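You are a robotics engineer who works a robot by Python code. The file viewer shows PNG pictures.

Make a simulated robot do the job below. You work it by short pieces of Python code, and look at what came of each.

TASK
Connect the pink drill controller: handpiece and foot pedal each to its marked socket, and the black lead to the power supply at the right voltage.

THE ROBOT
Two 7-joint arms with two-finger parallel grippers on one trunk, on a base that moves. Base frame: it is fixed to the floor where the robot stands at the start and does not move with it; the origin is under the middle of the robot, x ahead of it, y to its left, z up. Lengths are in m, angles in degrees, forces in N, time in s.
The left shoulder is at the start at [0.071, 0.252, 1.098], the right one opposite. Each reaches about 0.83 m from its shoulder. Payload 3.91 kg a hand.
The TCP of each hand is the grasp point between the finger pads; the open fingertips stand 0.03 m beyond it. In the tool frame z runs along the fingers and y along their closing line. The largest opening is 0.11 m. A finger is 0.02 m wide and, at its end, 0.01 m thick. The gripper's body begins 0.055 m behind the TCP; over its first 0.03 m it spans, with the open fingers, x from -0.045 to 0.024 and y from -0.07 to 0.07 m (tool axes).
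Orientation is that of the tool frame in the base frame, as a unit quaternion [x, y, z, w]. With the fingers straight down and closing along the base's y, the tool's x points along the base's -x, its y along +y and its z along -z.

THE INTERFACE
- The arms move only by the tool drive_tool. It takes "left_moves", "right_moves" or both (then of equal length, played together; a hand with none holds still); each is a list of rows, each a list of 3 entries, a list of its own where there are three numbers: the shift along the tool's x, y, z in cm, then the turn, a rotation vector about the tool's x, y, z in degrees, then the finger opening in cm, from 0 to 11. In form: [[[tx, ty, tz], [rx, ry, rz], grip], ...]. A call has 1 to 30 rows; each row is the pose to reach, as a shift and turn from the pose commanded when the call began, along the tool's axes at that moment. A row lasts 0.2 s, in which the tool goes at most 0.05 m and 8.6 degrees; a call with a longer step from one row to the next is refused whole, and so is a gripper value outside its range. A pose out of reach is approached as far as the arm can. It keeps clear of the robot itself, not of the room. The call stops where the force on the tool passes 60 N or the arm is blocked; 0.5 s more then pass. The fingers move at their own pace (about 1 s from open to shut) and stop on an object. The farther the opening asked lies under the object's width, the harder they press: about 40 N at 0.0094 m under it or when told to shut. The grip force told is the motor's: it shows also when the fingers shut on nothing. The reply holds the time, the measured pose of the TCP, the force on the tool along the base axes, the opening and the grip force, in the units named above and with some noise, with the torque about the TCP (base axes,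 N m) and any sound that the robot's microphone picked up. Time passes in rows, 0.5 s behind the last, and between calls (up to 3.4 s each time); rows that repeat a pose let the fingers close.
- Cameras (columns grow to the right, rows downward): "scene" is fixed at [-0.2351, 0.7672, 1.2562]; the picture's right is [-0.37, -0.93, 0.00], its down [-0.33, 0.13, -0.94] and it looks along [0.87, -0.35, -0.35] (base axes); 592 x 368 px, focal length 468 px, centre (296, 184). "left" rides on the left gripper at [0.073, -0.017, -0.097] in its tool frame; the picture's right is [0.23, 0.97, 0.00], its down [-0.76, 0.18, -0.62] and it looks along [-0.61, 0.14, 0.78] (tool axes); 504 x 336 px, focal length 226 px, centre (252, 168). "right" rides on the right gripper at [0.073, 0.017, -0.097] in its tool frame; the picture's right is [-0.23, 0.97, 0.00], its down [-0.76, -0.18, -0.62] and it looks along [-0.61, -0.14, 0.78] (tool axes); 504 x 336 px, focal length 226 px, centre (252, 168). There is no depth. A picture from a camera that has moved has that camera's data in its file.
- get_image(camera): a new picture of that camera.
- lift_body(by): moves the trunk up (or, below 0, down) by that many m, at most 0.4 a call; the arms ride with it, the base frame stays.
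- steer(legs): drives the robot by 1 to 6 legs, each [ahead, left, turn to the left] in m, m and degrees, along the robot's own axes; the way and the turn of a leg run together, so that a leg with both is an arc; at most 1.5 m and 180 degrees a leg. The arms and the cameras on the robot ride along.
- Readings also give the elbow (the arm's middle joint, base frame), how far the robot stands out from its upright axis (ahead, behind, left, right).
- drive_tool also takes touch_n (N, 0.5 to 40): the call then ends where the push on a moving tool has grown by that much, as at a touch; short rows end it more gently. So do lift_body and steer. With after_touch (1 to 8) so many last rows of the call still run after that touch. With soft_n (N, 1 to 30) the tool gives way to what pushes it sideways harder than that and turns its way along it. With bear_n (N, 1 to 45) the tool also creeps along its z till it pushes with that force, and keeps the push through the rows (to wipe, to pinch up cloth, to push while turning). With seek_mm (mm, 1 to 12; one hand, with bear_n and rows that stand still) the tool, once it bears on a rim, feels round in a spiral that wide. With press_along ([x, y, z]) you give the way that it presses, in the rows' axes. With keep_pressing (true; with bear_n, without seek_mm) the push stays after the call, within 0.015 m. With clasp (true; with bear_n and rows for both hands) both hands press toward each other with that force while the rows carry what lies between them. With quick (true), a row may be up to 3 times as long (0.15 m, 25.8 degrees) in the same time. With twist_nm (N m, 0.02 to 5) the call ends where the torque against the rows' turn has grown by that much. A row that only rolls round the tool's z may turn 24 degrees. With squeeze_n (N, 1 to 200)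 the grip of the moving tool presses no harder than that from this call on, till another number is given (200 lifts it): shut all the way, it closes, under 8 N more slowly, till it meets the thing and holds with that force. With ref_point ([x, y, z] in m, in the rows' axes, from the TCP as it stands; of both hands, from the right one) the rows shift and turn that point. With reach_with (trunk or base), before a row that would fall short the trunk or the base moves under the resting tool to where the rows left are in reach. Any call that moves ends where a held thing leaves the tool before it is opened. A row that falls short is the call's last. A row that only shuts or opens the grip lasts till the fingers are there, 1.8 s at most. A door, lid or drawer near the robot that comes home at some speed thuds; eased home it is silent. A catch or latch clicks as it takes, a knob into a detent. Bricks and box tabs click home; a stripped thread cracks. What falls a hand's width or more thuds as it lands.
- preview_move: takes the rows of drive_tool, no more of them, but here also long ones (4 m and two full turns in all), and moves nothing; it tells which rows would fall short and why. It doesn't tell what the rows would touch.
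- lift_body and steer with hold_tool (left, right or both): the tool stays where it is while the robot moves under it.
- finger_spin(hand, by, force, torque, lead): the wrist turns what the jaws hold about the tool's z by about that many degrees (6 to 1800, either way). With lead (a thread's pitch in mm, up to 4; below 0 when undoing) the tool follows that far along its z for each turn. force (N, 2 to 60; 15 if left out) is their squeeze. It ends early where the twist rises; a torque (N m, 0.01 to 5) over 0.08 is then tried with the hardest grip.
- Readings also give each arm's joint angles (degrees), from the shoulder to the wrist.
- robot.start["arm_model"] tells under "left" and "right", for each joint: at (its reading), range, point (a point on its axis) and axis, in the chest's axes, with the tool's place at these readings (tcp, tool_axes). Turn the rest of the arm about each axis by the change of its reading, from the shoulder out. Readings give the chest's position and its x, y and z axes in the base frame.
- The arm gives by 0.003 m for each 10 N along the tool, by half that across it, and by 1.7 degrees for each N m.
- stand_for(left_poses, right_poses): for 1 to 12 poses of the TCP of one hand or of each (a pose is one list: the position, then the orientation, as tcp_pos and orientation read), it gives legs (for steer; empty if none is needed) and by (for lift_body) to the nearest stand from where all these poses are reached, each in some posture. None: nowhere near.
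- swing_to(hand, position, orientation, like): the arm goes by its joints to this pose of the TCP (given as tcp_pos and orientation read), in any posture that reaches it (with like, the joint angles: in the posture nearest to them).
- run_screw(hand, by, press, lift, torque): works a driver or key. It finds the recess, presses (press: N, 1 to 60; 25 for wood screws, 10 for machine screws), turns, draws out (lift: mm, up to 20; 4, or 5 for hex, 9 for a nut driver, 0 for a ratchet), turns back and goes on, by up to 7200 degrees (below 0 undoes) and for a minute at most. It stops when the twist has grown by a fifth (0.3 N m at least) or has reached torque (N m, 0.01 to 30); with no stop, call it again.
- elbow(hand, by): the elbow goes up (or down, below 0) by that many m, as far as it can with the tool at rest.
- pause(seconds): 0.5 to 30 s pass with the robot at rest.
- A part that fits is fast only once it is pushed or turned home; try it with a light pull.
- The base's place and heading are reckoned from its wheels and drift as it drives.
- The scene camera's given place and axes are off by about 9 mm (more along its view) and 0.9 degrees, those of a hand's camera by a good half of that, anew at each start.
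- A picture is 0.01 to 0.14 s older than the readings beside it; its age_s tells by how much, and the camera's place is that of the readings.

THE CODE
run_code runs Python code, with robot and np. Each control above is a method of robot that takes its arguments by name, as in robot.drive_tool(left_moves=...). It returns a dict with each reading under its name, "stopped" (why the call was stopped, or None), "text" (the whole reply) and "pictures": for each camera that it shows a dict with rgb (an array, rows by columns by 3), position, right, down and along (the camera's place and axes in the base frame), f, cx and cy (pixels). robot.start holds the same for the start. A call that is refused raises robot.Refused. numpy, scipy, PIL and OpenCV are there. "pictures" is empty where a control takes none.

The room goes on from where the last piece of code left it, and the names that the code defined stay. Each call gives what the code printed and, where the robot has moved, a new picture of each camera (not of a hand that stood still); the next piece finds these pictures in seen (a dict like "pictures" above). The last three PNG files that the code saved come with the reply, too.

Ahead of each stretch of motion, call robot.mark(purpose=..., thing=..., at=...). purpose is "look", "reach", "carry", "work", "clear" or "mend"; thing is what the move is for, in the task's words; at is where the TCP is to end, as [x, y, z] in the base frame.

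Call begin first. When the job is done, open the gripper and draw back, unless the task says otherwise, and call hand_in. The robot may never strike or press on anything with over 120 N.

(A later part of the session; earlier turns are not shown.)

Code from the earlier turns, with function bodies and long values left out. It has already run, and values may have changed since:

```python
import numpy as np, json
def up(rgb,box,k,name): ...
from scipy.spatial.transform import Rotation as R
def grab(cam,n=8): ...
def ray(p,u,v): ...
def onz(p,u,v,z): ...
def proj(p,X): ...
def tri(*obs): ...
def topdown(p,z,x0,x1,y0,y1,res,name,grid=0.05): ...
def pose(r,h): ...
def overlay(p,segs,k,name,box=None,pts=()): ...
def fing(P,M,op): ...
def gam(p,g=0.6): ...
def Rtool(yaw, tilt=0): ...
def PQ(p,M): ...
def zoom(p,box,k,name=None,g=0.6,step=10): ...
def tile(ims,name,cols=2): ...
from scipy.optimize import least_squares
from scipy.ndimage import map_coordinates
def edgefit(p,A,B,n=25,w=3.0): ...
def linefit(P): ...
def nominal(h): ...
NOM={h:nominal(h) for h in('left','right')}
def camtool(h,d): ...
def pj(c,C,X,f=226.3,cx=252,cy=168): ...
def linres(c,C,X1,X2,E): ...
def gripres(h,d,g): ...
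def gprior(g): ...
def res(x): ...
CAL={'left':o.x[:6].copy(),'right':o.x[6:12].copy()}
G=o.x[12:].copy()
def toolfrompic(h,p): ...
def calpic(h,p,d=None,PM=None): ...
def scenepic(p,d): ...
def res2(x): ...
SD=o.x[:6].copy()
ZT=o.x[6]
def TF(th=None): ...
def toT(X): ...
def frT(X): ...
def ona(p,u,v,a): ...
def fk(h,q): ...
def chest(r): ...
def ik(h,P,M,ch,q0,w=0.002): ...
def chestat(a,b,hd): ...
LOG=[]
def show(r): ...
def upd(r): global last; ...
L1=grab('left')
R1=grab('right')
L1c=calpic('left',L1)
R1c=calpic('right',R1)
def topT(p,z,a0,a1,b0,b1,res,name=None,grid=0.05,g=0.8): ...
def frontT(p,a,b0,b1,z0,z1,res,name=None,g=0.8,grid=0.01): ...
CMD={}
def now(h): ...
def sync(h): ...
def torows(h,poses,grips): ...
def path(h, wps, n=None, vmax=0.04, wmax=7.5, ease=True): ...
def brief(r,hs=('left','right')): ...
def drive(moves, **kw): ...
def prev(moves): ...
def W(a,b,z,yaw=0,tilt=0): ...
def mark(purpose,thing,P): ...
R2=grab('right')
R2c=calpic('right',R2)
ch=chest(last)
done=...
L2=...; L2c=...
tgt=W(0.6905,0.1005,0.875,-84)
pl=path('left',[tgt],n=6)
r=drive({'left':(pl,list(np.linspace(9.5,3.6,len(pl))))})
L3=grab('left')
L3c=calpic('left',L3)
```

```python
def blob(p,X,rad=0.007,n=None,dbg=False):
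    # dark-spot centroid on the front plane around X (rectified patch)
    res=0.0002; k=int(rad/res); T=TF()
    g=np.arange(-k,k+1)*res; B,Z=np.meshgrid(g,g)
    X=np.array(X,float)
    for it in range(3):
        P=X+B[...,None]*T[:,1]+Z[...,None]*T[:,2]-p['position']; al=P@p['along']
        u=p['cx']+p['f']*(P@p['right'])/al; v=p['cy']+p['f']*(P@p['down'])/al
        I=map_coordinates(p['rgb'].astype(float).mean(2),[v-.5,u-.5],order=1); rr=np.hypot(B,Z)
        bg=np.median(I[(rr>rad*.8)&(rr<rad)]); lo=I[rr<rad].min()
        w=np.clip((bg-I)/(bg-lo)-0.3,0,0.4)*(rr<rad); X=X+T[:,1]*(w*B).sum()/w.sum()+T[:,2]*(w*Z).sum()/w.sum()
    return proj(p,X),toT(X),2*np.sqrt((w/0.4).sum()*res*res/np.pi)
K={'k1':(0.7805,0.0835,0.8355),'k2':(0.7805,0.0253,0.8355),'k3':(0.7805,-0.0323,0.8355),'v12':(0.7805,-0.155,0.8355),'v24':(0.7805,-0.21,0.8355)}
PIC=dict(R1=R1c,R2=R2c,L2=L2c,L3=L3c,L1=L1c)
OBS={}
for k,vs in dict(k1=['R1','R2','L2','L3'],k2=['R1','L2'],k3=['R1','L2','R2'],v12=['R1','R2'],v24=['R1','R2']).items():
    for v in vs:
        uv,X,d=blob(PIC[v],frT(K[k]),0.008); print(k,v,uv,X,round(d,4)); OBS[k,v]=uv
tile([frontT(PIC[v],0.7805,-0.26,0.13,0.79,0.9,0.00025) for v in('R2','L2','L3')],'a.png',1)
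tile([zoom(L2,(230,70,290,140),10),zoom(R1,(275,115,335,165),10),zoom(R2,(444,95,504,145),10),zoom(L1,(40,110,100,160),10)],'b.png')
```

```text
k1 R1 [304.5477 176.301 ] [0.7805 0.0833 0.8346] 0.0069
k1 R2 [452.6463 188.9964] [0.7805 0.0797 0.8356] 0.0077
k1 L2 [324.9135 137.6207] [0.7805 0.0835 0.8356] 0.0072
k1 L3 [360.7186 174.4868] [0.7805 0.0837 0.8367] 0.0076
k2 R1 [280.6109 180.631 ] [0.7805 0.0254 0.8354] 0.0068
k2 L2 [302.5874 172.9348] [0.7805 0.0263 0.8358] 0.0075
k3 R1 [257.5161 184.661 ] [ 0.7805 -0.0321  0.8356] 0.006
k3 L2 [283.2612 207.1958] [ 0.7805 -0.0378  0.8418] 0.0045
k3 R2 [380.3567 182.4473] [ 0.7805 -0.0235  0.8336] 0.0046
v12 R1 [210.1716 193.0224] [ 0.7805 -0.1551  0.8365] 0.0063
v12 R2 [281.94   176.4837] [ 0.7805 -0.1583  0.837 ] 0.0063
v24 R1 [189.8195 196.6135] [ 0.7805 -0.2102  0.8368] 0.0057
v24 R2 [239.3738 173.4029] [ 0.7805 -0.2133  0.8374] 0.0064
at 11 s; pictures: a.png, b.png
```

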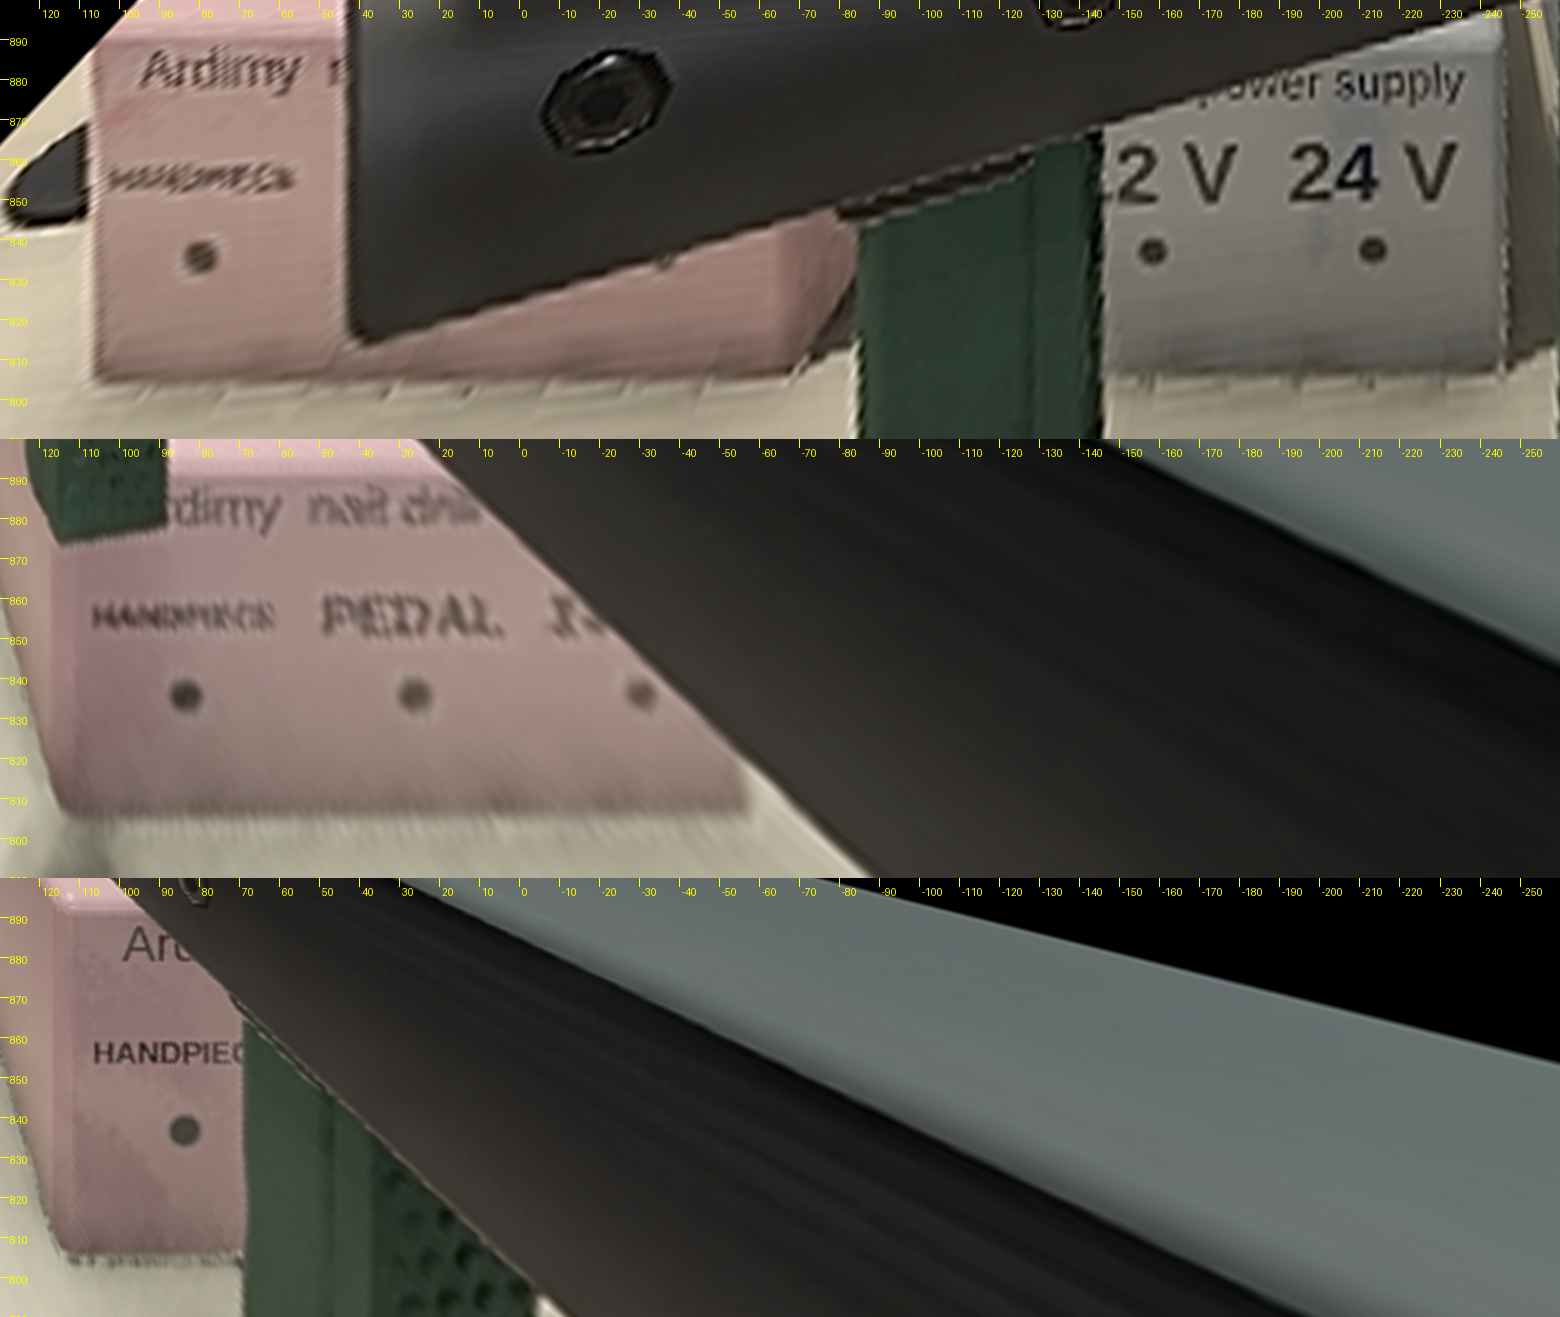

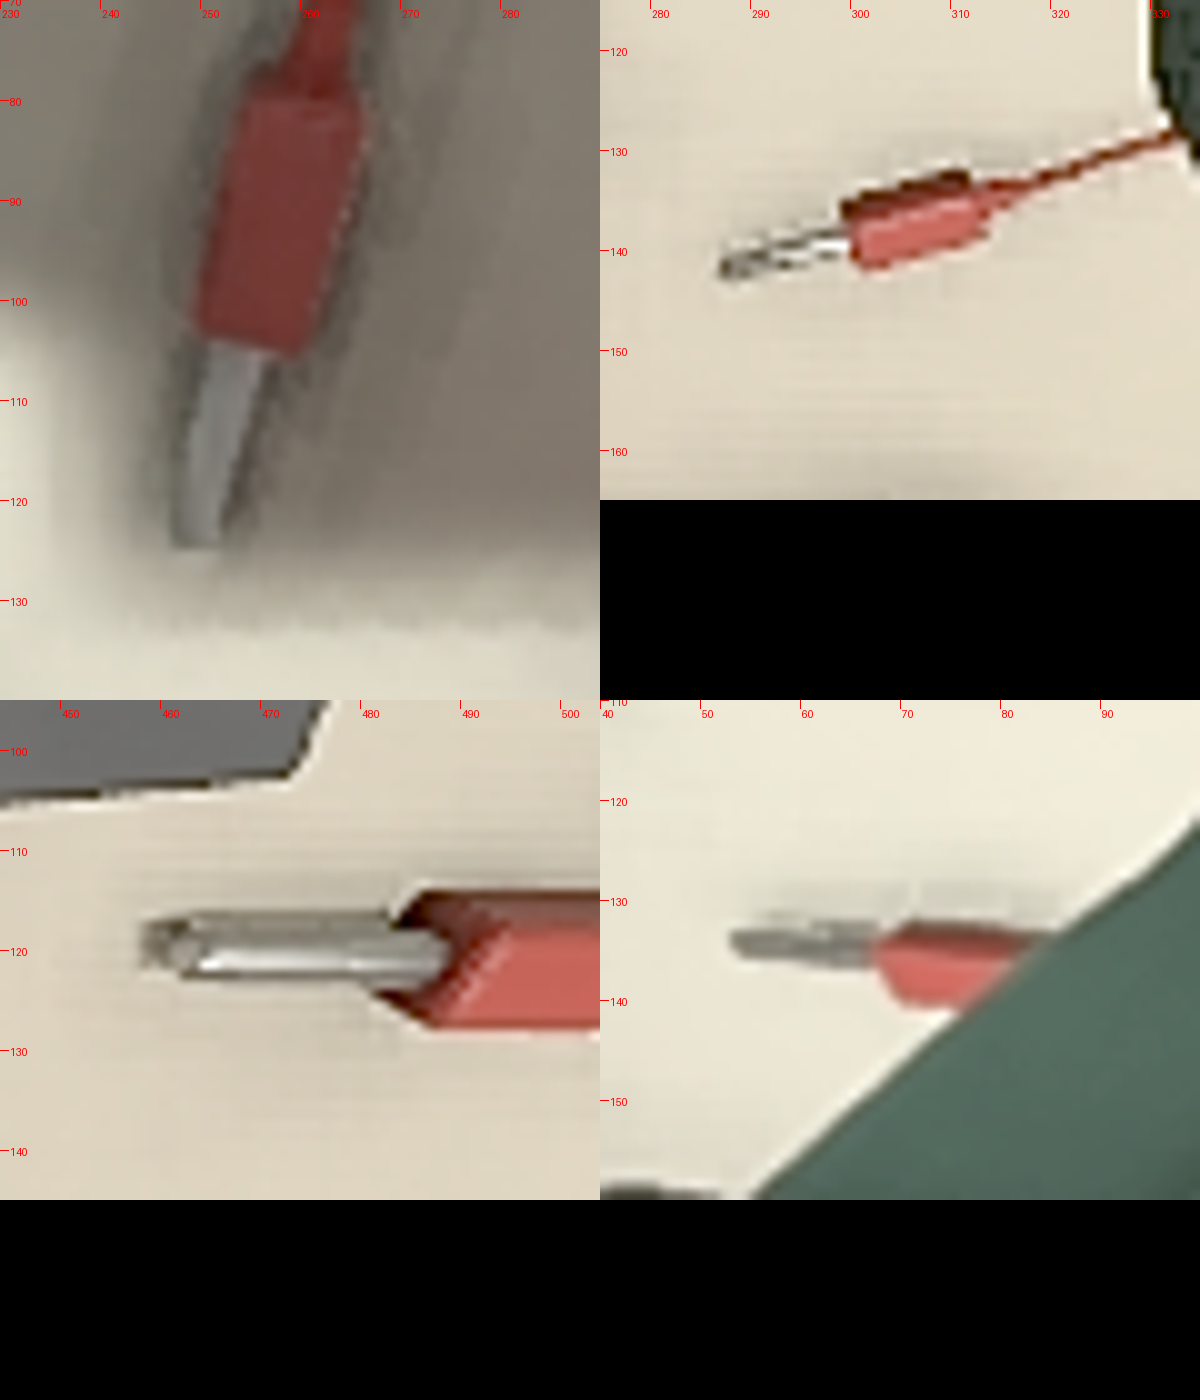

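```python
RAW=dict(R1=('right',R1),R2=('right',R2),L1=('left',L1),L2=('left',L2),L3=('left',L3))
for k in[('k3','L2'),('k3','R2')]: OBS.pop(k,None)
OBS['k3','L2']=proj(L2c,frT([.7805,-.0305,.8358]))
OBS.update({('rtip','L3'):(244.7,150.8),('rtip','L2'):(249.3,123.6),('rtip','R1'):(287.6,141.8),('rtip','R2'):(460.3,119.3),('rtip','L1'):(53.7,134.2),
 ('rbase','R2'):(486.0,120.4),('rbase','R1'):(300.0,138.7),('rbase','L1'):(68.0,135.0)})
def BA(verbose=True):
    global CAL,G,PT,DP
    pn=sorted({k for k,v in OBS}); vn=list(RAW); PM={v:toolfrompic(*RAW[v]) for v in vn}
    X0=[tri(*[(calpic(*RAW[v]),*uv) for (k,v),uv in OBS.items() if k==n])[0]*1000 for n in pn]
    def f(x):
        d={'left':x[:6],'right':x[6:12]};g=x[12:23];dp=x[23:23+6*len(vn)].reshape(-1,6);X=x[23+6*len(vn):].reshape(-1,3)/1000
        r=gripres('left',d['left'],g)+gripres('right',d['right'],g)+gprior(g)
        cams={v:calpic(RAW[v][0],RAW[v][1],d[RAW[v][0]],(PM[v][0]+dp[i,:3]/1000,R.from_rotvec(np.radians(dp[i,3:])).as_matrix()@PM[v][1])) for i,v in enumerate(vn)}
        r+=list((dp/np.array([.6,.6,.6,.08,.08,.08])).ravel())
        for (k,v),uv in OBS.items(): r+=list((proj(cams[v],X[pn.index(k)])-uv)/(0.25 if k[0] in 'kv' else 0.5))
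        return np.array(r)
    o=least_squares(f,np.r_[CAL['left'],CAL['right'],G,np.zeros(6*len(vn)),np.ravel(X0)])
    x=o.x;CAL={'left':x[:6],'right':x[6:12]};G=x[12:23];DP=dict(zip(vn,x[23:23+6*len(vn)].reshape(-1,6)));PT=dict(zip(pn,x[23+6*len(vn):].reshape(-1,3)/1000))
    sd=np.sqrt(np.diag(np.linalg.inv(o.jac.T@o.jac)))[23+6*len(vn):].reshape(-1,3)
    if verbose:
        print('cost',o.cost,CAL); 
        for v in vn: print(v,toT(DP[v][:3]).round(1),DP[v][3:].round(2))
        for n,s_ in zip(pn,sd): print(n,toT(PT[n]),s_.round(1))
        print({k:tuple(e.round(1).tolist()) for k,e in zip(OBS,o.fun[-2*len(OBS):].reshape(-1,2)) if abs(e).max()>1.5})
BA()
for l in LOG[-3:]: print(toT(l['left_tcp_pos']),toT(l['right_tcp_pos']))
```

```text
cost 23.013088778603688 {'left': array([-10.6762,  -4.3689,   4.4806,  -0.3341,   0.0087,  -0.2762]), 'right': array([-4.9088,  5.1113,  0.4904, -0.0292, -0.7785, -0.3959])}
R1 [ 0.  -0.4  0. ] [-0.04 -0.02 -0.02]
R2 [-0.   0.3  0.1] [0.02 0.02 0.  ]
L1 [-0.1 -0.  -0. ] [-0.01  0.   -0.01]
L2 [ 0.3 -0.1  0.4] [-0.01 -0.03  0.01]
L3 [-0.3  0.3 -0.5] [ 0.02  0.01 -0.01]
k1 [0.7824 0.0825 0.8337] [0.7 0.5 1. ]
k2 [0.7827 0.0241 0.8333] [1.3 0.6 1.6]
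k3 [ 0.7829 -0.0337  0.8331] [1.3 0.8 1.5]
rbase [0.6918 0.0835 0.8052] [0.8 0.8 1.2]
rtip [0.6959 0.0547 0.8024] [0.6 0.6 1.1]
v12 [ 0.7828 -0.1574  0.8346] [1.2 0.9 1.6]
v24 [ 0.7829 -0.213   0.8348] [1.6 0.8 1.9]
{('rtip', 'R1'): (-1.6, 0.3)}
[0.4566 0.3987 1.0961] [ 0.6651 -0.2184  0.9601]
[0.6812 0.1245 0.9754] [ 0.6652 -0.2183  0.9602]
[0.6903 0.1011 0.875 ] [ 0.6652 -0.2183  0.9604]
at 11 s; pictures: none, as the robot has not moved
```

```python
zs=list(np.linspace(0.870,0.8365,8))+list(np.arange(0.8355,0.8265,-0.001))
pl=[W(0.6905,0.1005,z,-84.3) for z in zs]
mark('reach','handpiece plug',W(0.6905,0.1005,0.832)[0])
r=drive({'left':(pl,3.6)},touch_n=2.5)
print(toT(r['left_tcp_pos']))
L4=grab('left');L4c=calpic('left',L4)
zoom(L4,(190,60,350,220),7,'b.png')
```

```text
t 14.9 stopped: stopped in row 17 (left hand): the force on the tool changed by as much as was asked; the commanded pose now lies on the row's line, as far along as the tool got
left T [0.6895 0.0998 0.8305] rv [-0.16 -0.15 84.14] F(T) [ 0.3 -0.   0.1] tq(T) [-0.01  0.    0.01] op 0.0359 gf 0.1 q [111.3, 26.5, -91.9, 94.8, 81.7, -84.8, -14.9] dCmd(mm) [0. 0. 0.]
  > left joints allow a turn about the tool's z of: [150.0, -190.0]
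  > stopped in row 17 (left hand): the force on the tool changed by as much as was asked; the commanded pose now lies on the row's line, as far along as the tool got
[0.69   0.1001 0.8307]
at 15 s; pictures: scene, left, b.png
```

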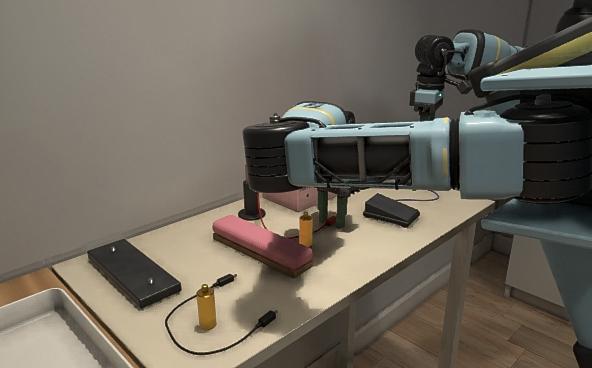

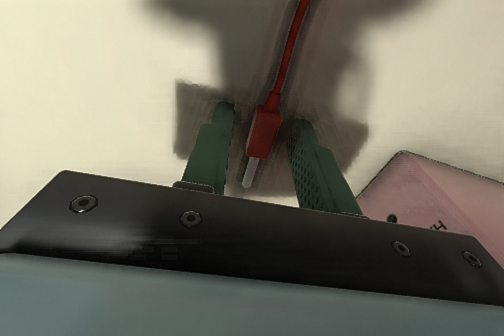

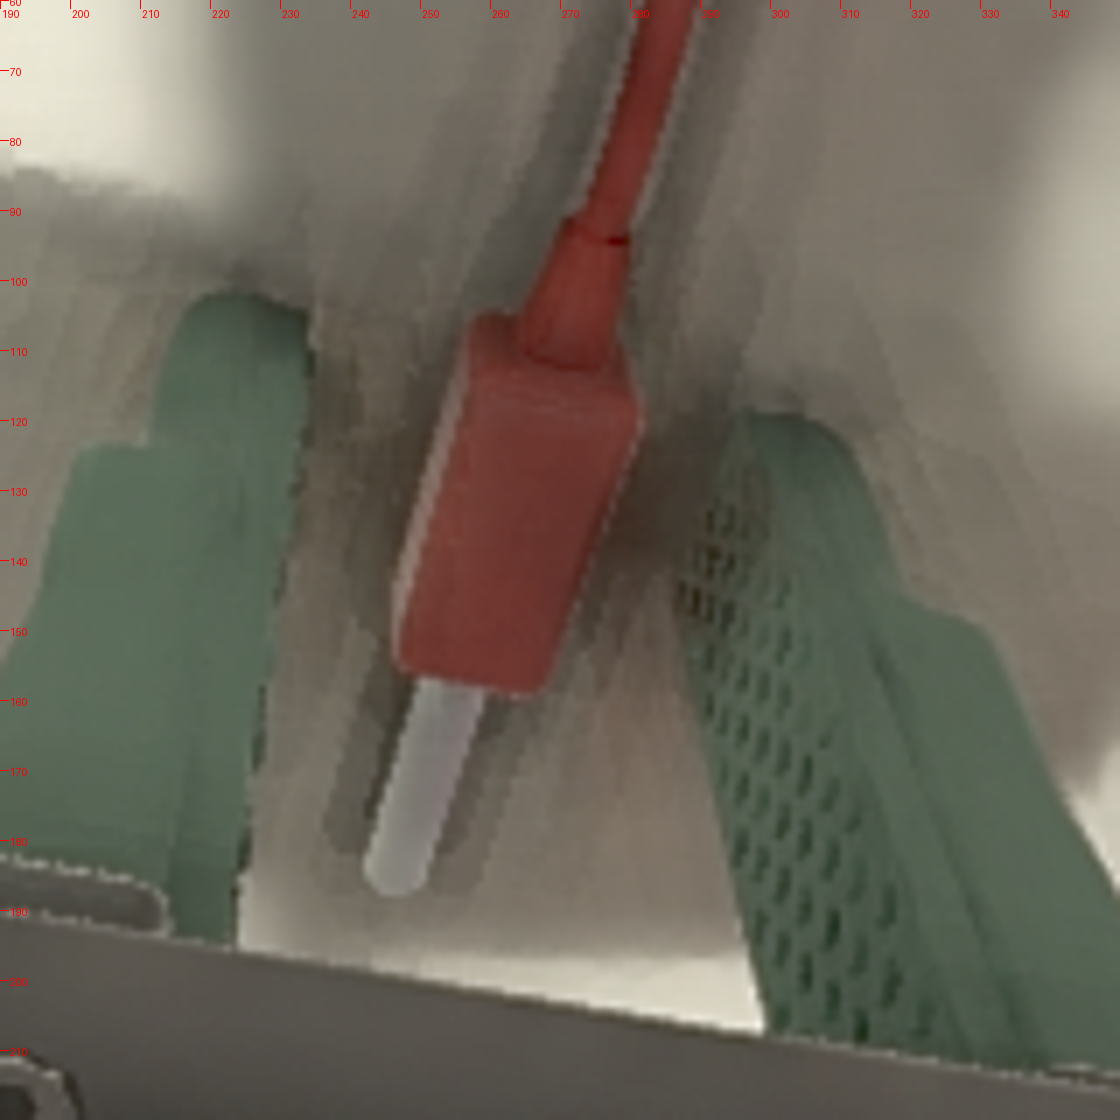

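```python
ZT=0.800
CMD['left']=W(0.6905,0.1005,0.8305,-84.3)
L3t=calpic('left',L3,PM=W(0.6905,0.1005,0.875,-84.3)); L4t=calpic('left',L4,PM=CMD['left']); L2t=calpic('left',L2,PM=W(0.68,0.125,0.975,-84))
for n,a,b,c in[('tip',(244.3,153.0),(245.6,188.0),(249.0,124.9)),('relief',(267.0,70.3),(275.8,93.8),None),('front',(253.0,124.2),(256.8,158.0),(254.5,104.6)),('rear',(263.2,89.3),(269.8,118),(260.2,80.3))]:
    X,e=tri((L3t,*a),(L4t,*b)); print(n,toT(X),np.round(e,4), toT(tri((L2t,*c),(L4t,*b))[0]) if c else '')
P,M=W(0.6905,0.1005,0.8312,-84.3)
mark('reach','handpiece plug',P)
r=drive({'left':([(P,M)]*4,[2.2,0,0,0])},squeeze_n=45)
L5=grab('left');L5c=calpic('left',L5)
zoom(L5,(190,60,350,220),7,'b.png')
```

```text
tip [0.6955 0.0511 0.8038] [0.001 0.001] [0.6956 0.0537 0.8063]
relief [0.6879 0.124  0.8105] [0.001 0.001] 
front [0.6923 0.0834 0.8104] [0.001 0.001] [0.6929 0.0831 0.8095]
rear [0.6895 0.1119 0.8125] [0.0008 0.0008] [0.6881 0.1148 0.8191]
t 16.3 stopped: None
left T [0.6898 0.0996 0.8304] rv [-0.14 -0.31 84.16] F(T) [-0.6 -0.1  0.7] tq(T) [0.   0.01 0.02] op 0.013 gf 39.9 q [111.3, 26.7, -91.9, 95.1, 81.6, -84.8, -14.8] dCmd(mm) [-0.7 -0.9 -0.8]
  > left joints allow a turn about the tool's z of: [150.0, -190.0]
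at 16 s; pictures: scene, left, b.png
```

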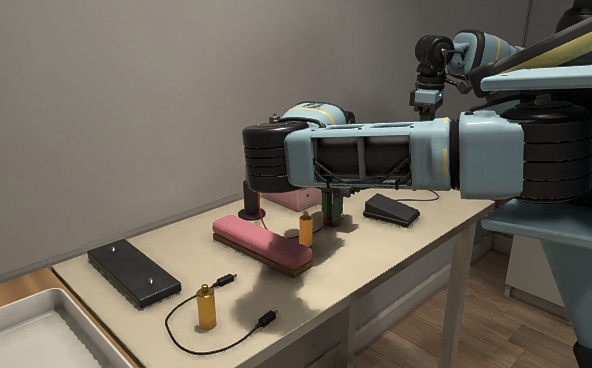

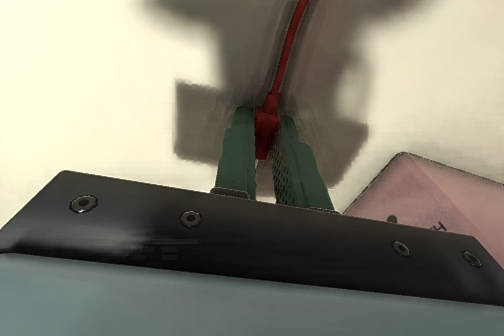

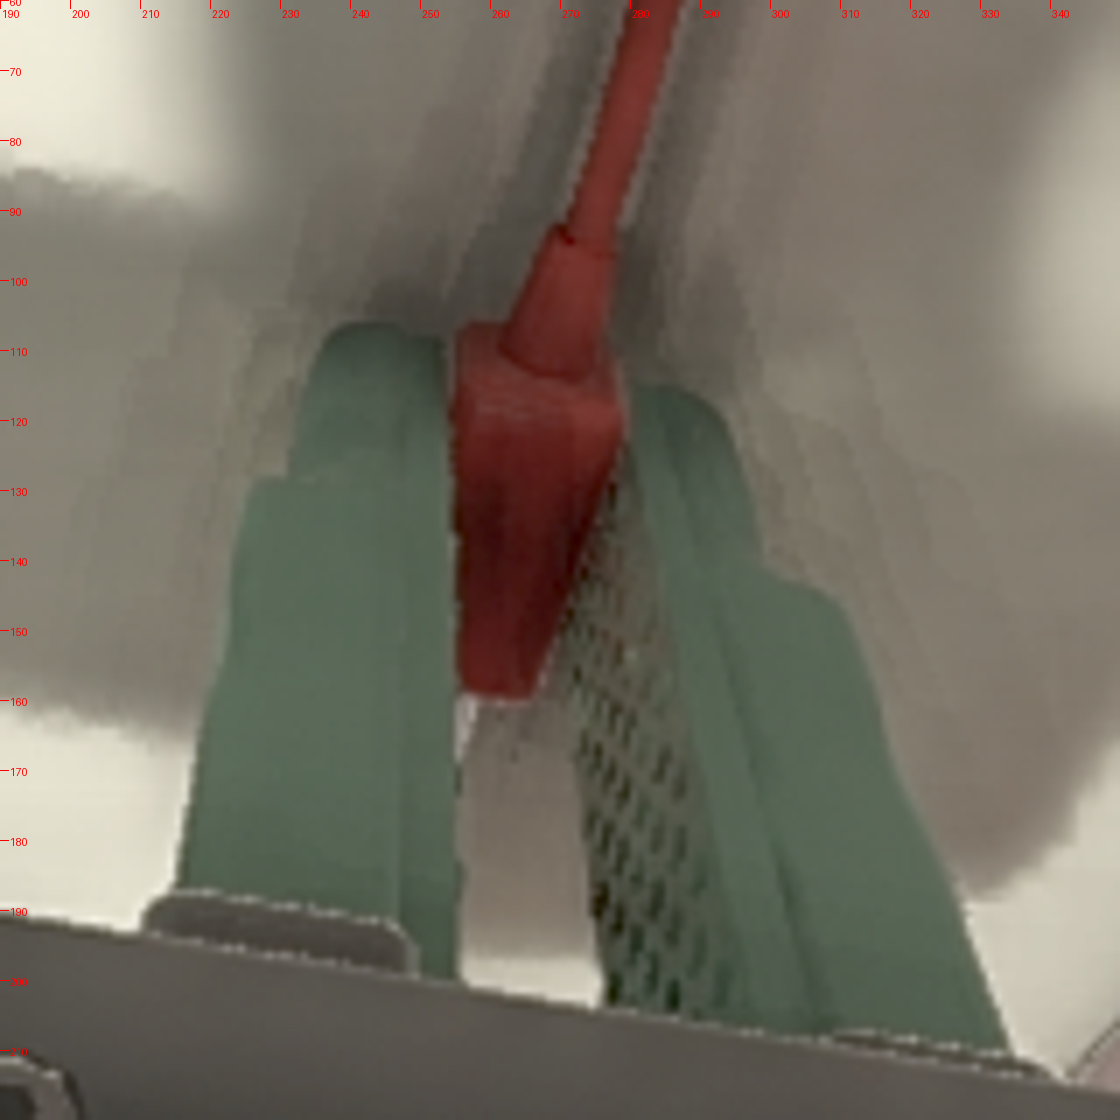

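```python
k1=frT([0.7824,0.0825,0.8337])
for X in[(0.72,0.072,0.885),(0.72,0.07,0.89),(0.722,0.074,0.885),(0.722,0.072,0.88),(0.722,0.073,0.875)]:
    c=calpic('left',L5,PM=W(*X,0,4.3)); print(X,proj(c,k1))
print(proj(R2c,frT([0.772,0.073,0.86])),proj(R2c,frT([0.74,0.073,0.86])),proj(R2c,frT([0.772,0.083,0.834])),proj(R2c,frT([0.74,0.083,0.834])))
```

```text
(0.72, 0.072, 0.885) [254.8005 173.706 ]
(0.72, 0.07, 0.89) [257.0435 170.1113]
(0.722, 0.074, 0.885) [253.077 171.659]
(0.722, 0.072, 0.88) [255.352  176.2226]
(0.722, 0.073, 0.875) [254.1533 180.3304]
[465.6042 197.4247] [484.6837 178.6287] [458.2676 183.8722] [475.442  165.4955]
at 16 s; pictures: none, as the robot has not moved
```

```python
wp=[W(0.694,0.096,0.858,-76,0.5),W(0.72,0.0655,0.884,0,4.3)]
pl=path('left',wp); print(len(pl),prev({'left':(pl,0)}))
mark('carry','handpiece plug to the HANDPIECE socket',W(0.76,0.0825,0.858)[0])
r=drive({'left':(pl,0)})
print(toT(r['left_tcp_pos']))
L6=grab('left');L6c=calpic('left',L6);R3=grab('right');R3c=calpic('right',R3)
zoom(L6,(190,60,350,220),7,'a.png'); zoom(R3,(424,140,504,220),12,'b.png')
```

```text
16 every row is in reach
t 19.8 stopped: None
left T [0.72   0.0651 0.8848] rv [-0.01 -4.35  0.11] F(T) [ 0.3 -0.4  0. ] tq(T) [ 0.01  0.01 -0.03] op 0.013 gf 39.9 q [113.5, 20.3, -85.7, 88.8, 80.1, -90.4, 68.5] dCmd(mm) [ 0.  -0.4  0.8]
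  > left joints allow a turn about the tool's z of: [240.0, -100.0]
[0.721  0.0661 0.8847]
at 20 s; pictures: scene, left, a.png, b.png
```

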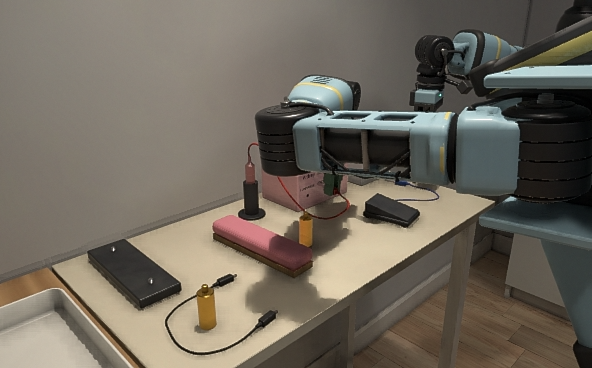

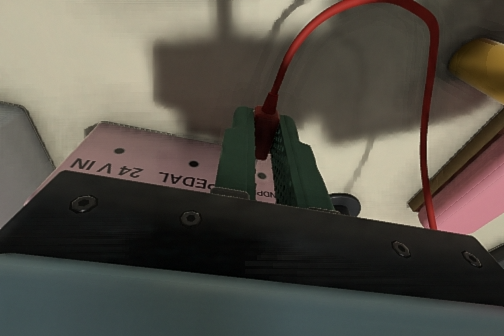

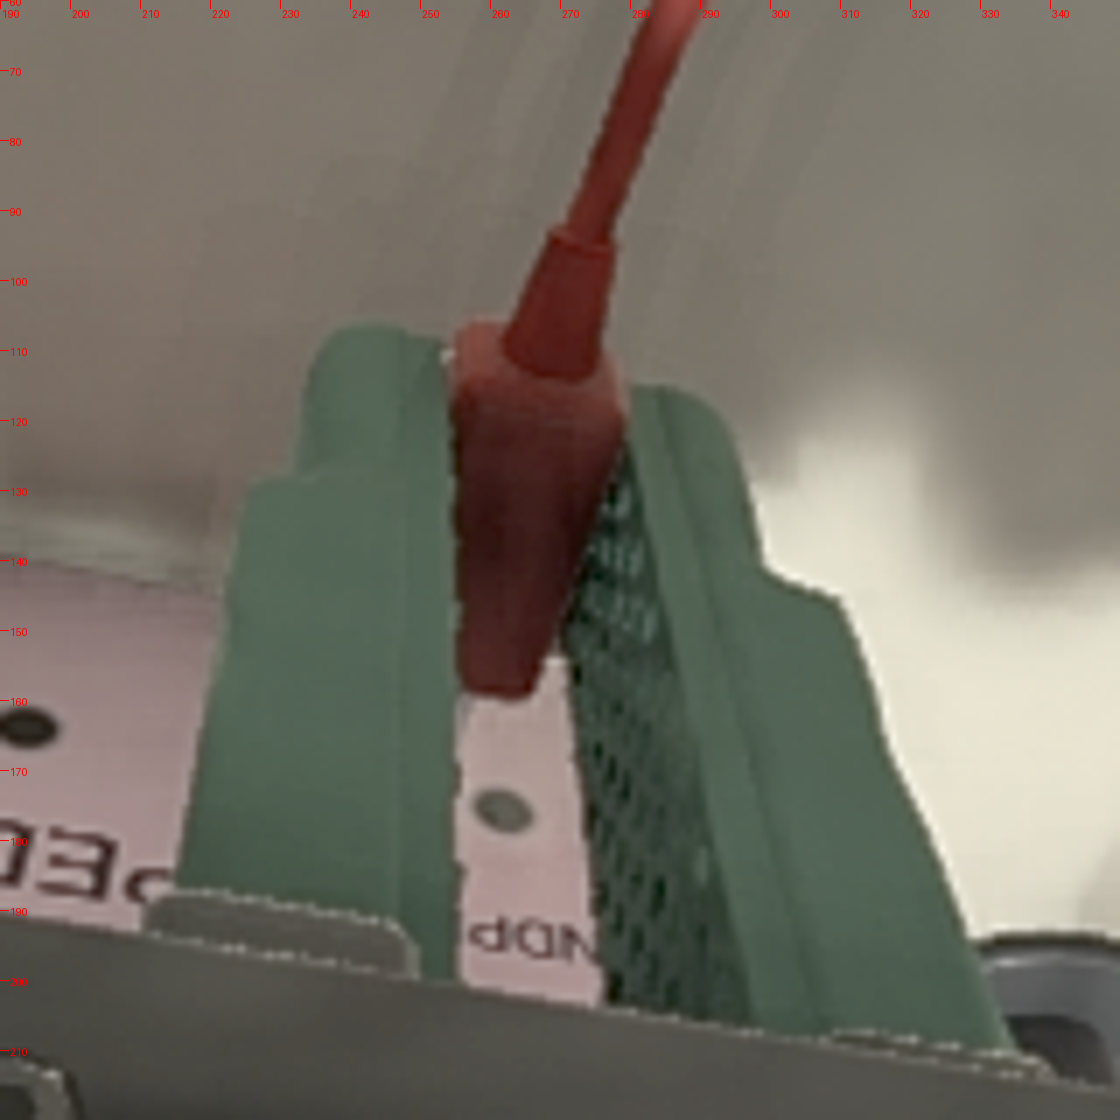

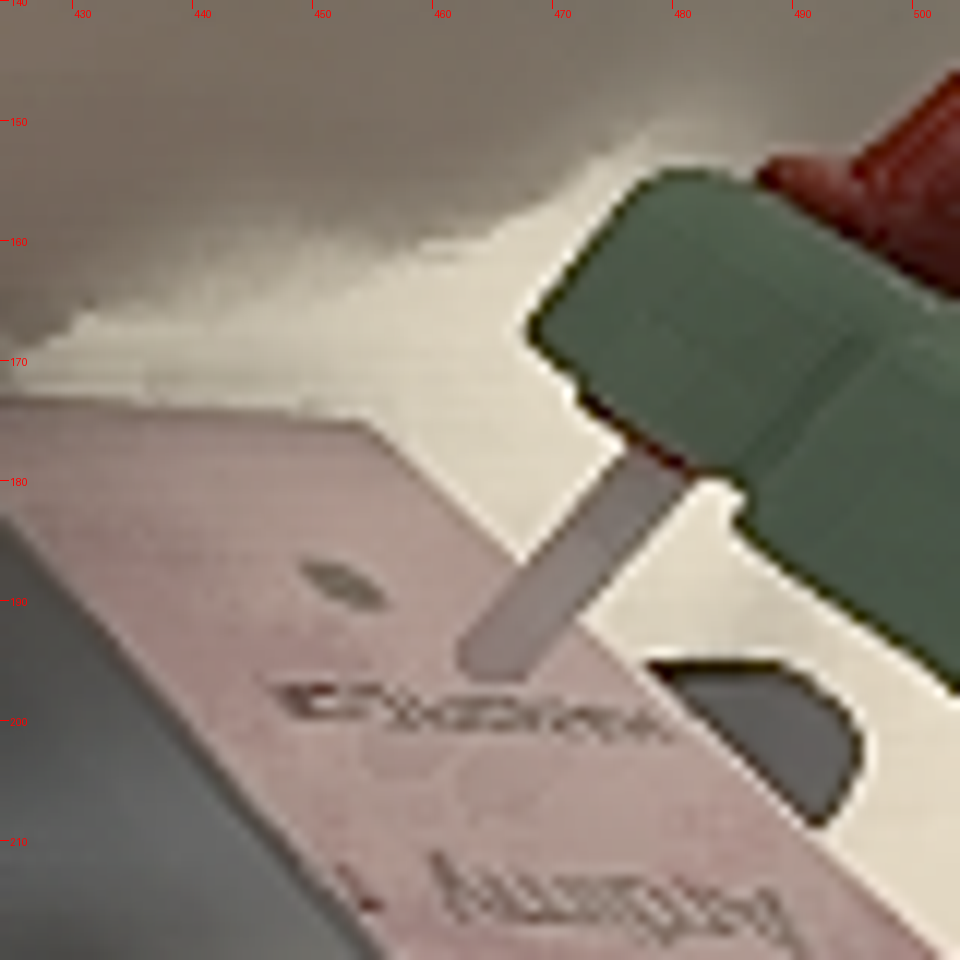

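```python
def fuse(h,p,cmd=None,rd=None):
    P,M=toolfrompic(h,p); Ps=[P];Ms=[M]
    if cmd is not None: Ps.append(cmd[0]);Ms.append(cmd[1])
    if rd is not None: Ps.append(np.array(rd[h+'_tcp_pos']))
    return np.mean(Ps,0),R.from_matrix(Ms).mean().as_matrix()
def setpose(h,p,PM):
    # rewrite the picture's nominal camera so that it belongs to the fused tool pose
    c,C=NOM[h];P,M=PM;Wm=M@C;q=dict(p);q.update(position=P+M@c,right=Wm[:,0],down=Wm[:,1],along=Wm[:,2]);return q
for i,l in enumerate(LOG): print(i,l['time'],toT(l['left_tcp_pos']),toT(l['right_tcp_pos']))
RAW['L2']=('left',setpose('left',L2,fuse('left',L2,W(0.68,0.125,0.975,-84),LOG[2])))
RAW['L3']=('left',setpose('left',L3,fuse('left',L3,W(0.6905,0.1005,0.875,-84),LOG[3])))
RAW['L6']=('left',setpose('left',L6,fuse('left',L6,CMD['left'],last)))
RAW['R2']=('right',setpose('right',R2,fuse('right',R2,None,LOG[2])))
RAW['R1']=('right',setpose('right',R1,fuse('right',R1,None,LOG[0])))
c6=calpic(*RAW['L6'])
for k in('k1','k2','k3'):
    uv,X,d=blob(c6,PT[k],0.0055 if k=='k1' else 0.007); OBS[k,'L6']=uv; print(k,uv,X,d)
BA()
def onb(p,u,v,b):
    o,d=ray(p,u,v); n=TF()[:,1]; return o+d*(b-o@n)/(d@n)
r3=calpic(*RAW['R2']); r3['rgb']=R3['rgb']
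e1=linefit(edgefit(r3,(475,178.5),(463.5,192.3),n=14,w=1.8)); e2=linefit(edgefit(r3,(481,181),(469,195),n=14,w=1.8)); print(e1,e2)
for e in(e1,e2): print(toT(onb(r3,*e[0],0.0655)),toT(onb(r3,*e[1],0.0655)))
print('tip',toT(onb(r3,464.3,195.6,0.0655)),'socket',toT(onb(r3,452.65,188.9,toT(PT['k1'])[1])))
```

```text
0 1.9 [0.457  0.3987 1.0959] [0.4691 0.0181 1.1452]
1 5.0 [0.4566 0.3987 1.0961] [ 0.6651 -0.2184  0.9601]
2 9.5 [0.6812 0.1245 0.9754] [ 0.6652 -0.2183  0.9602]
3 11.0 [0.6903 0.1011 0.875 ] [ 0.6652 -0.2183  0.9604]
4 14.9 [0.69   0.1001 0.8307] [ 0.6651 -0.2183  0.9603]
5 16.3 [0.6903 0.1011 0.8298] [ 0.6651 -0.2183  0.9603]
6 19.8 [0.721  0.0661 0.8847] [ 0.6652 -0.2183  0.9603]
k1 [261.8748 175.8662] [0.7824 0.0821 0.8348] 0.0072720113275975325
k2 [193.7943 163.9446] [0.7827 0.0246 0.8346] 0.007238111889147413
k3 [119.4475 150.9677] [ 0.7829 -0.0328  0.8347] 0.006721878007225059
cost 25.683944315507347 {'left': array([-10.4688,  -4.3436,   4.4027,  -0.3263,   0.0387,  -0.2693]), 'right': array([-4.6583,  5.0982,  0.4607, -0.0221, -0.8076, -0.4084])}
R1 [ 0.3 -0.5  0.2] [-0.03 -0.07 -0.02]
R2 [-0.3  0.2 -0.1] [-0.01  0.03  0.02]
L1 [-0.  -0.1  0.1] [-0.01 -0.01 -0.01]
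L2 [-0.1  0.1  0. ] [-0.    0.01  0.02]
L3 [0.6 0.5 0.1] [ 0.03 -0.02 -0.01]
L6 [-0.5 -0.2 -0.2] [-0.01  0.01 -0.01]
k1 [0.7824 0.0821 0.8336] [0.6 0.4 0.9]
k2 [0.7824 0.0242 0.8339] [0.9 0.4 1.2]
k3 [ 0.7827 -0.0335  0.8337] [1.2 0.5 1.3]
rbase [0.6918 0.0832 0.805 ] [0.7 0.8 1.1]
rtip [0.6958 0.0542 0.8023] [0.5 0.5 1. ]
v12 [ 0.7832 -0.1579  0.8344] [1.1 0.8 1.5]
v24 [ 0.7834 -0.2137  0.8345] [1.5 0.7 1.8]
{('rtip', 'R1'): (-1.9, 0.4)}
(array([474.9933, 178.4941]), array([463.3215, 192.1516]), np.float64(0.04054970524893125)) (array([481.2979, 181.2563]), array([469.1078, 195.0919]), np.float64(0.043021142083622184))
[0.744  0.0655 0.8571] [0.7657 0.0655 0.8586]
[0.7417 0.0655 0.8644] [0.7633 0.0655 0.866 ]
tip [0.7679 0.0655 0.8624] socket [0.783  0.0821 0.8336]
at 20 s; pictures: none, as the robot has not moved
```

```python
def plugsegs(P,M,x0,ax,pin=0.027,L=0.029,w=0.0135,t=0.012,r=0.0031,pitch=0):
    # x0: front face of body along tool x, ax: axis depth along tool z at that face
    Rp=R.from_euler('y',pitch,degrees=True).as_matrix(); o=np.array([x0,0,ax]); f=lambda v:P+M@(o+Rp@np.array(v)); S=[]
    for sy in(1,-1):
        for sz in(1,-1): S.append((f([0,sy*w/2,sz*t/2]),f([L,sy*w/2,sz*t/2])))
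    for x in(0,L):
        c=[(w/2,t/2),(-w/2,t/2),(-w/2,-t/2),(w/2,-t/2)]
        for i in range(4): S.append((f([x,*c[i]]),f([x,*c[(i+1)%4]])))
    S.append((f([-pin,0,0]),f([L+0.01,0,0])))
    an=np.linspace(0,2*np.pi,13)
    for i in range(12): S.append((f([-pin,r*np.cos(an[i]),r*np.sin(an[i])]),f([-pin,r*np.cos(an[i+1]),r*np.sin(an[i+1])])))
    return S
PM6=toolfrompic(*RAW['L6'])
S=plugsegs(*PM6,-0.0165,0.025,pin=0.029)
S6=grab('scene');S6c=scenepic(S6,SD)
overlay(gam(r3),S+fing(*PM6,0.013),12,'a.png',(424,140,504,220),[PT['k1']])
overlay(gam(calpic(*RAW['L6'])),S,8,'b.png',(210,80,320,200),[PT['k1']])
overlay(gam(S6c),[],12,'c.png',(280,165,370,250),[PT['k1']])
```

```text
at 20 s; pictures: a.png, b.png, c.png
```

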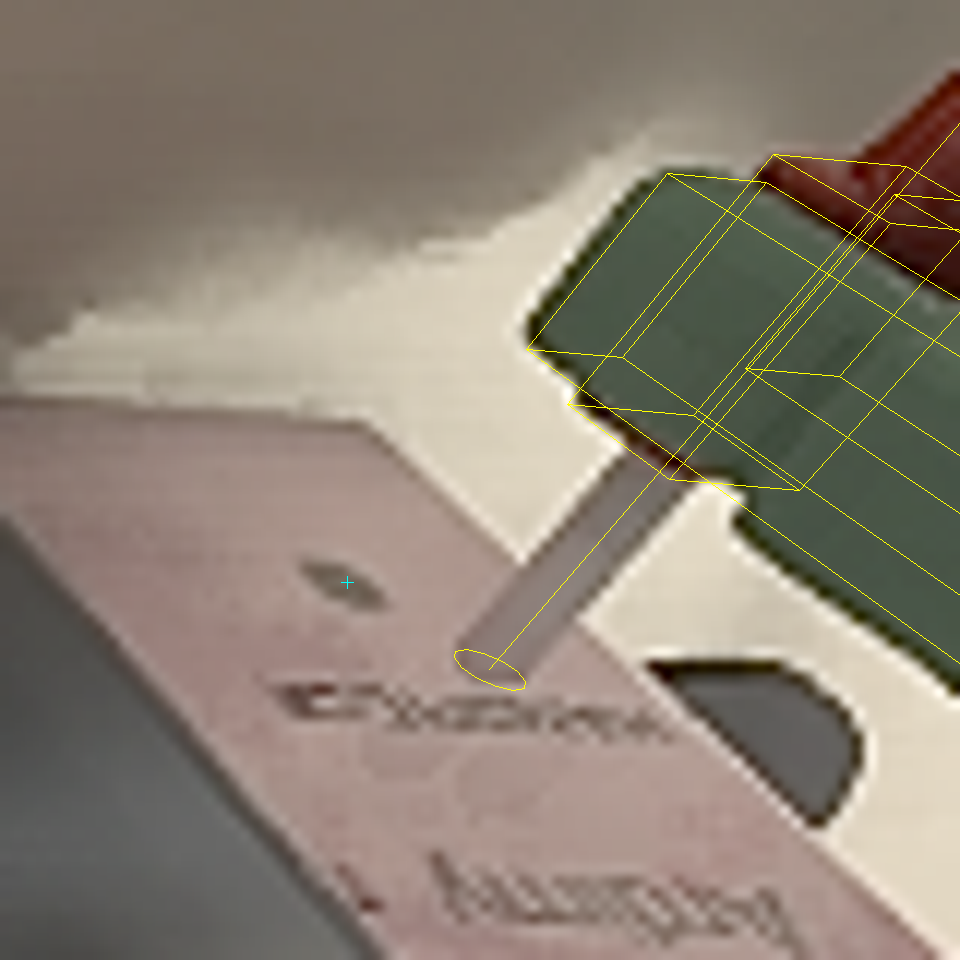

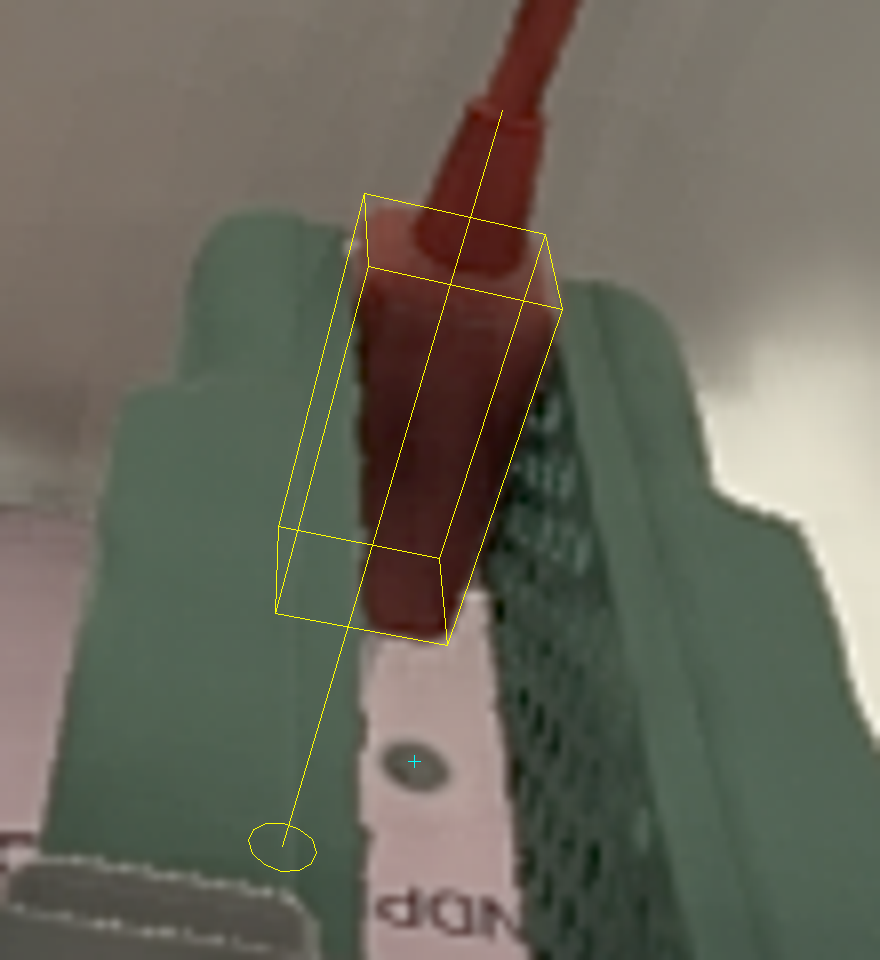

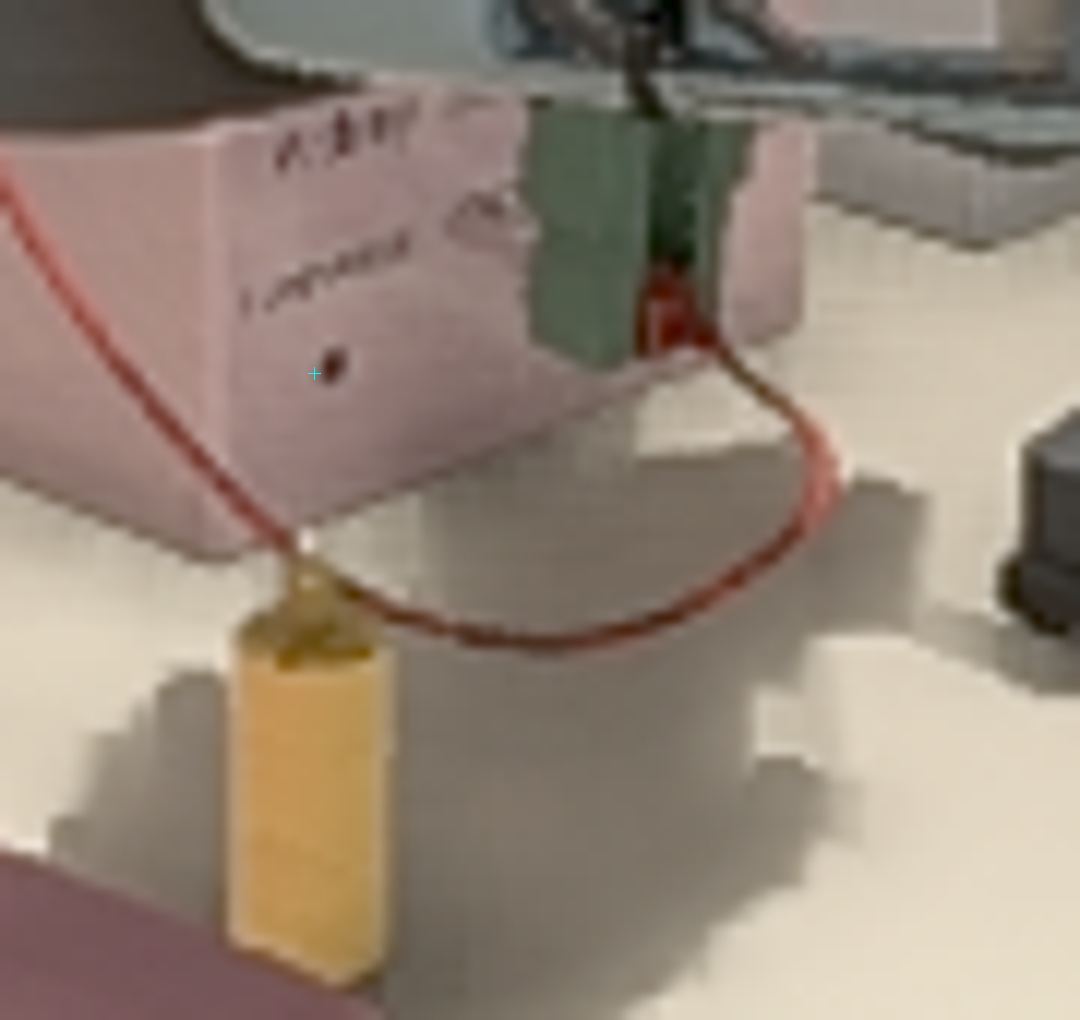

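```python
wp=[W(0.728,0.0805,0.8615,0,0.4),W(0.733,0.0821,0.8588,0,0)]
pl=path('left',wp,n=6)
mark('carry','handpiece plug to the HANDPIECE socket',wp[-1][0])
r=drive({'left':(pl,0)})
print(toT(r['left_tcp_pos']))
R4=grab('right'); r4=dict(r3); r4['rgb']=R4['rgb']
PM=fuse('left',r['pictures']['left'],CMD['left'],r)
overlay(gam(r4),plugsegs(*PM,-0.0165,0.025,pin=0.029)[-13:]+[(PT['k1'],PT['k1']-frT([0.04,0,0]))],14,'a.png',(434,150,494,210),[PT['k1']])
e1=linefit(edgefit(r4,(463,174.5),(454,184),n=14,w=1.8)); e2=linefit(edgefit(r4,(469,176.5),(460,186),n=14,w=1.8)); print(e1,e2)
for e in(e1,e2): print(toT(onb(r4,*e[0],0.0821)),toT(onb(r4,*e[1],0.0821)))
```

```text
t 21.2 stopped: None
left T [0.7319 0.0816 0.8595] rv [ 0.1  -0.21  0.09] F(T) [-0.4  0.4  0.3] tq(T) [-0.02  0.01  0.  ] op 0.013 gf 40.1 q [110.9, 20.4, -85.8, 82.9, 81.6, -89.8, 62.5] dCmd(mm) [-1.1 -0.5  0.7]
  > left joints allow a turn about the tool's z of: [230.0, -110.0]
[0.7338 0.0811 0.8584]
Traceback (most recent call last):
  File "code27", line 8, in <module>
    PM=fuse('left',r['pictures']['left'],CMD['left'],r)
                   ~~~~~~~~~~~~~^^^^^^^^
KeyError: 'left'
at 21 s; pictures: scene, left
```

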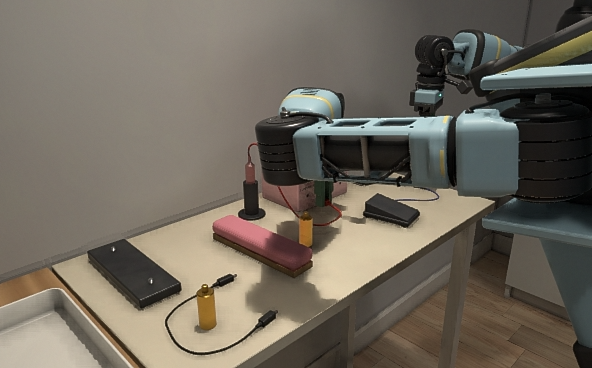

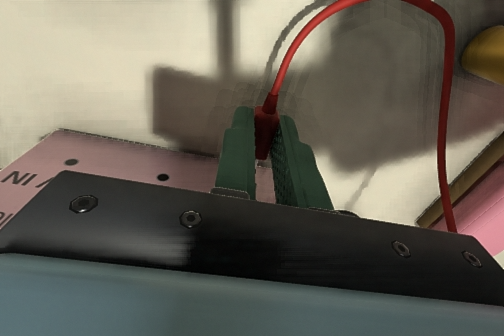

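```python
L7=grab('left')
c7=calpic('left',L7,PM=CMD['left']); c6=calpic('left',L6,PM=W(0.72,0.0655,0.884,0,4.3))
for k in('k2','k3'): print(k,blob(c7,PT[k],0.007)[1],blob(c6,PT[k],0.007)[1])
print(blob(c6,PT['k1'],0.0055)[1])
overlay(gam(r4),plugsegs(*CMD['left'],-0.0165,0.025,pin=0.029)[-13:]+[(PT['k1'],PT['k1']-frT([0.04,0,0]))],14,'a.png',(434,150,494,210),[PT['k1']])
e1=linefit(edgefit(r4,(463,174.5),(454,184),n=14,w=1.8)); e2=linefit(edgefit(r4,(469,176.5),(460,186),n=14,w=1.8)); print(e1,e2)
for e in(e1,e2): print(toT(onb(r4,*e[0],0.0821)),toT(onb(r4,*e[1],0.0821)))
```

```text
k2 [0.7824 0.026  0.835 ] [0.7824 0.0245 0.8338]
k3 [ 0.7827 -0.0314  0.8347] [ 0.7827 -0.0331  0.8338]
[0.7824 0.0823 0.8335]
(array([461.9159, 173.474 ]), array([453.0761, 183.1243]), np.float64(0.06696073593541699)) (array([467.9199, 175.4769]), array([458.854 , 184.9143]), np.float64(0.010126580623015836))
[0.759  0.0821 0.8286] [0.7768 0.0821 0.8286]
[0.7558 0.0821 0.8363] [0.7729 0.0821 0.8362]
at 21 s; pictures: a.png
```

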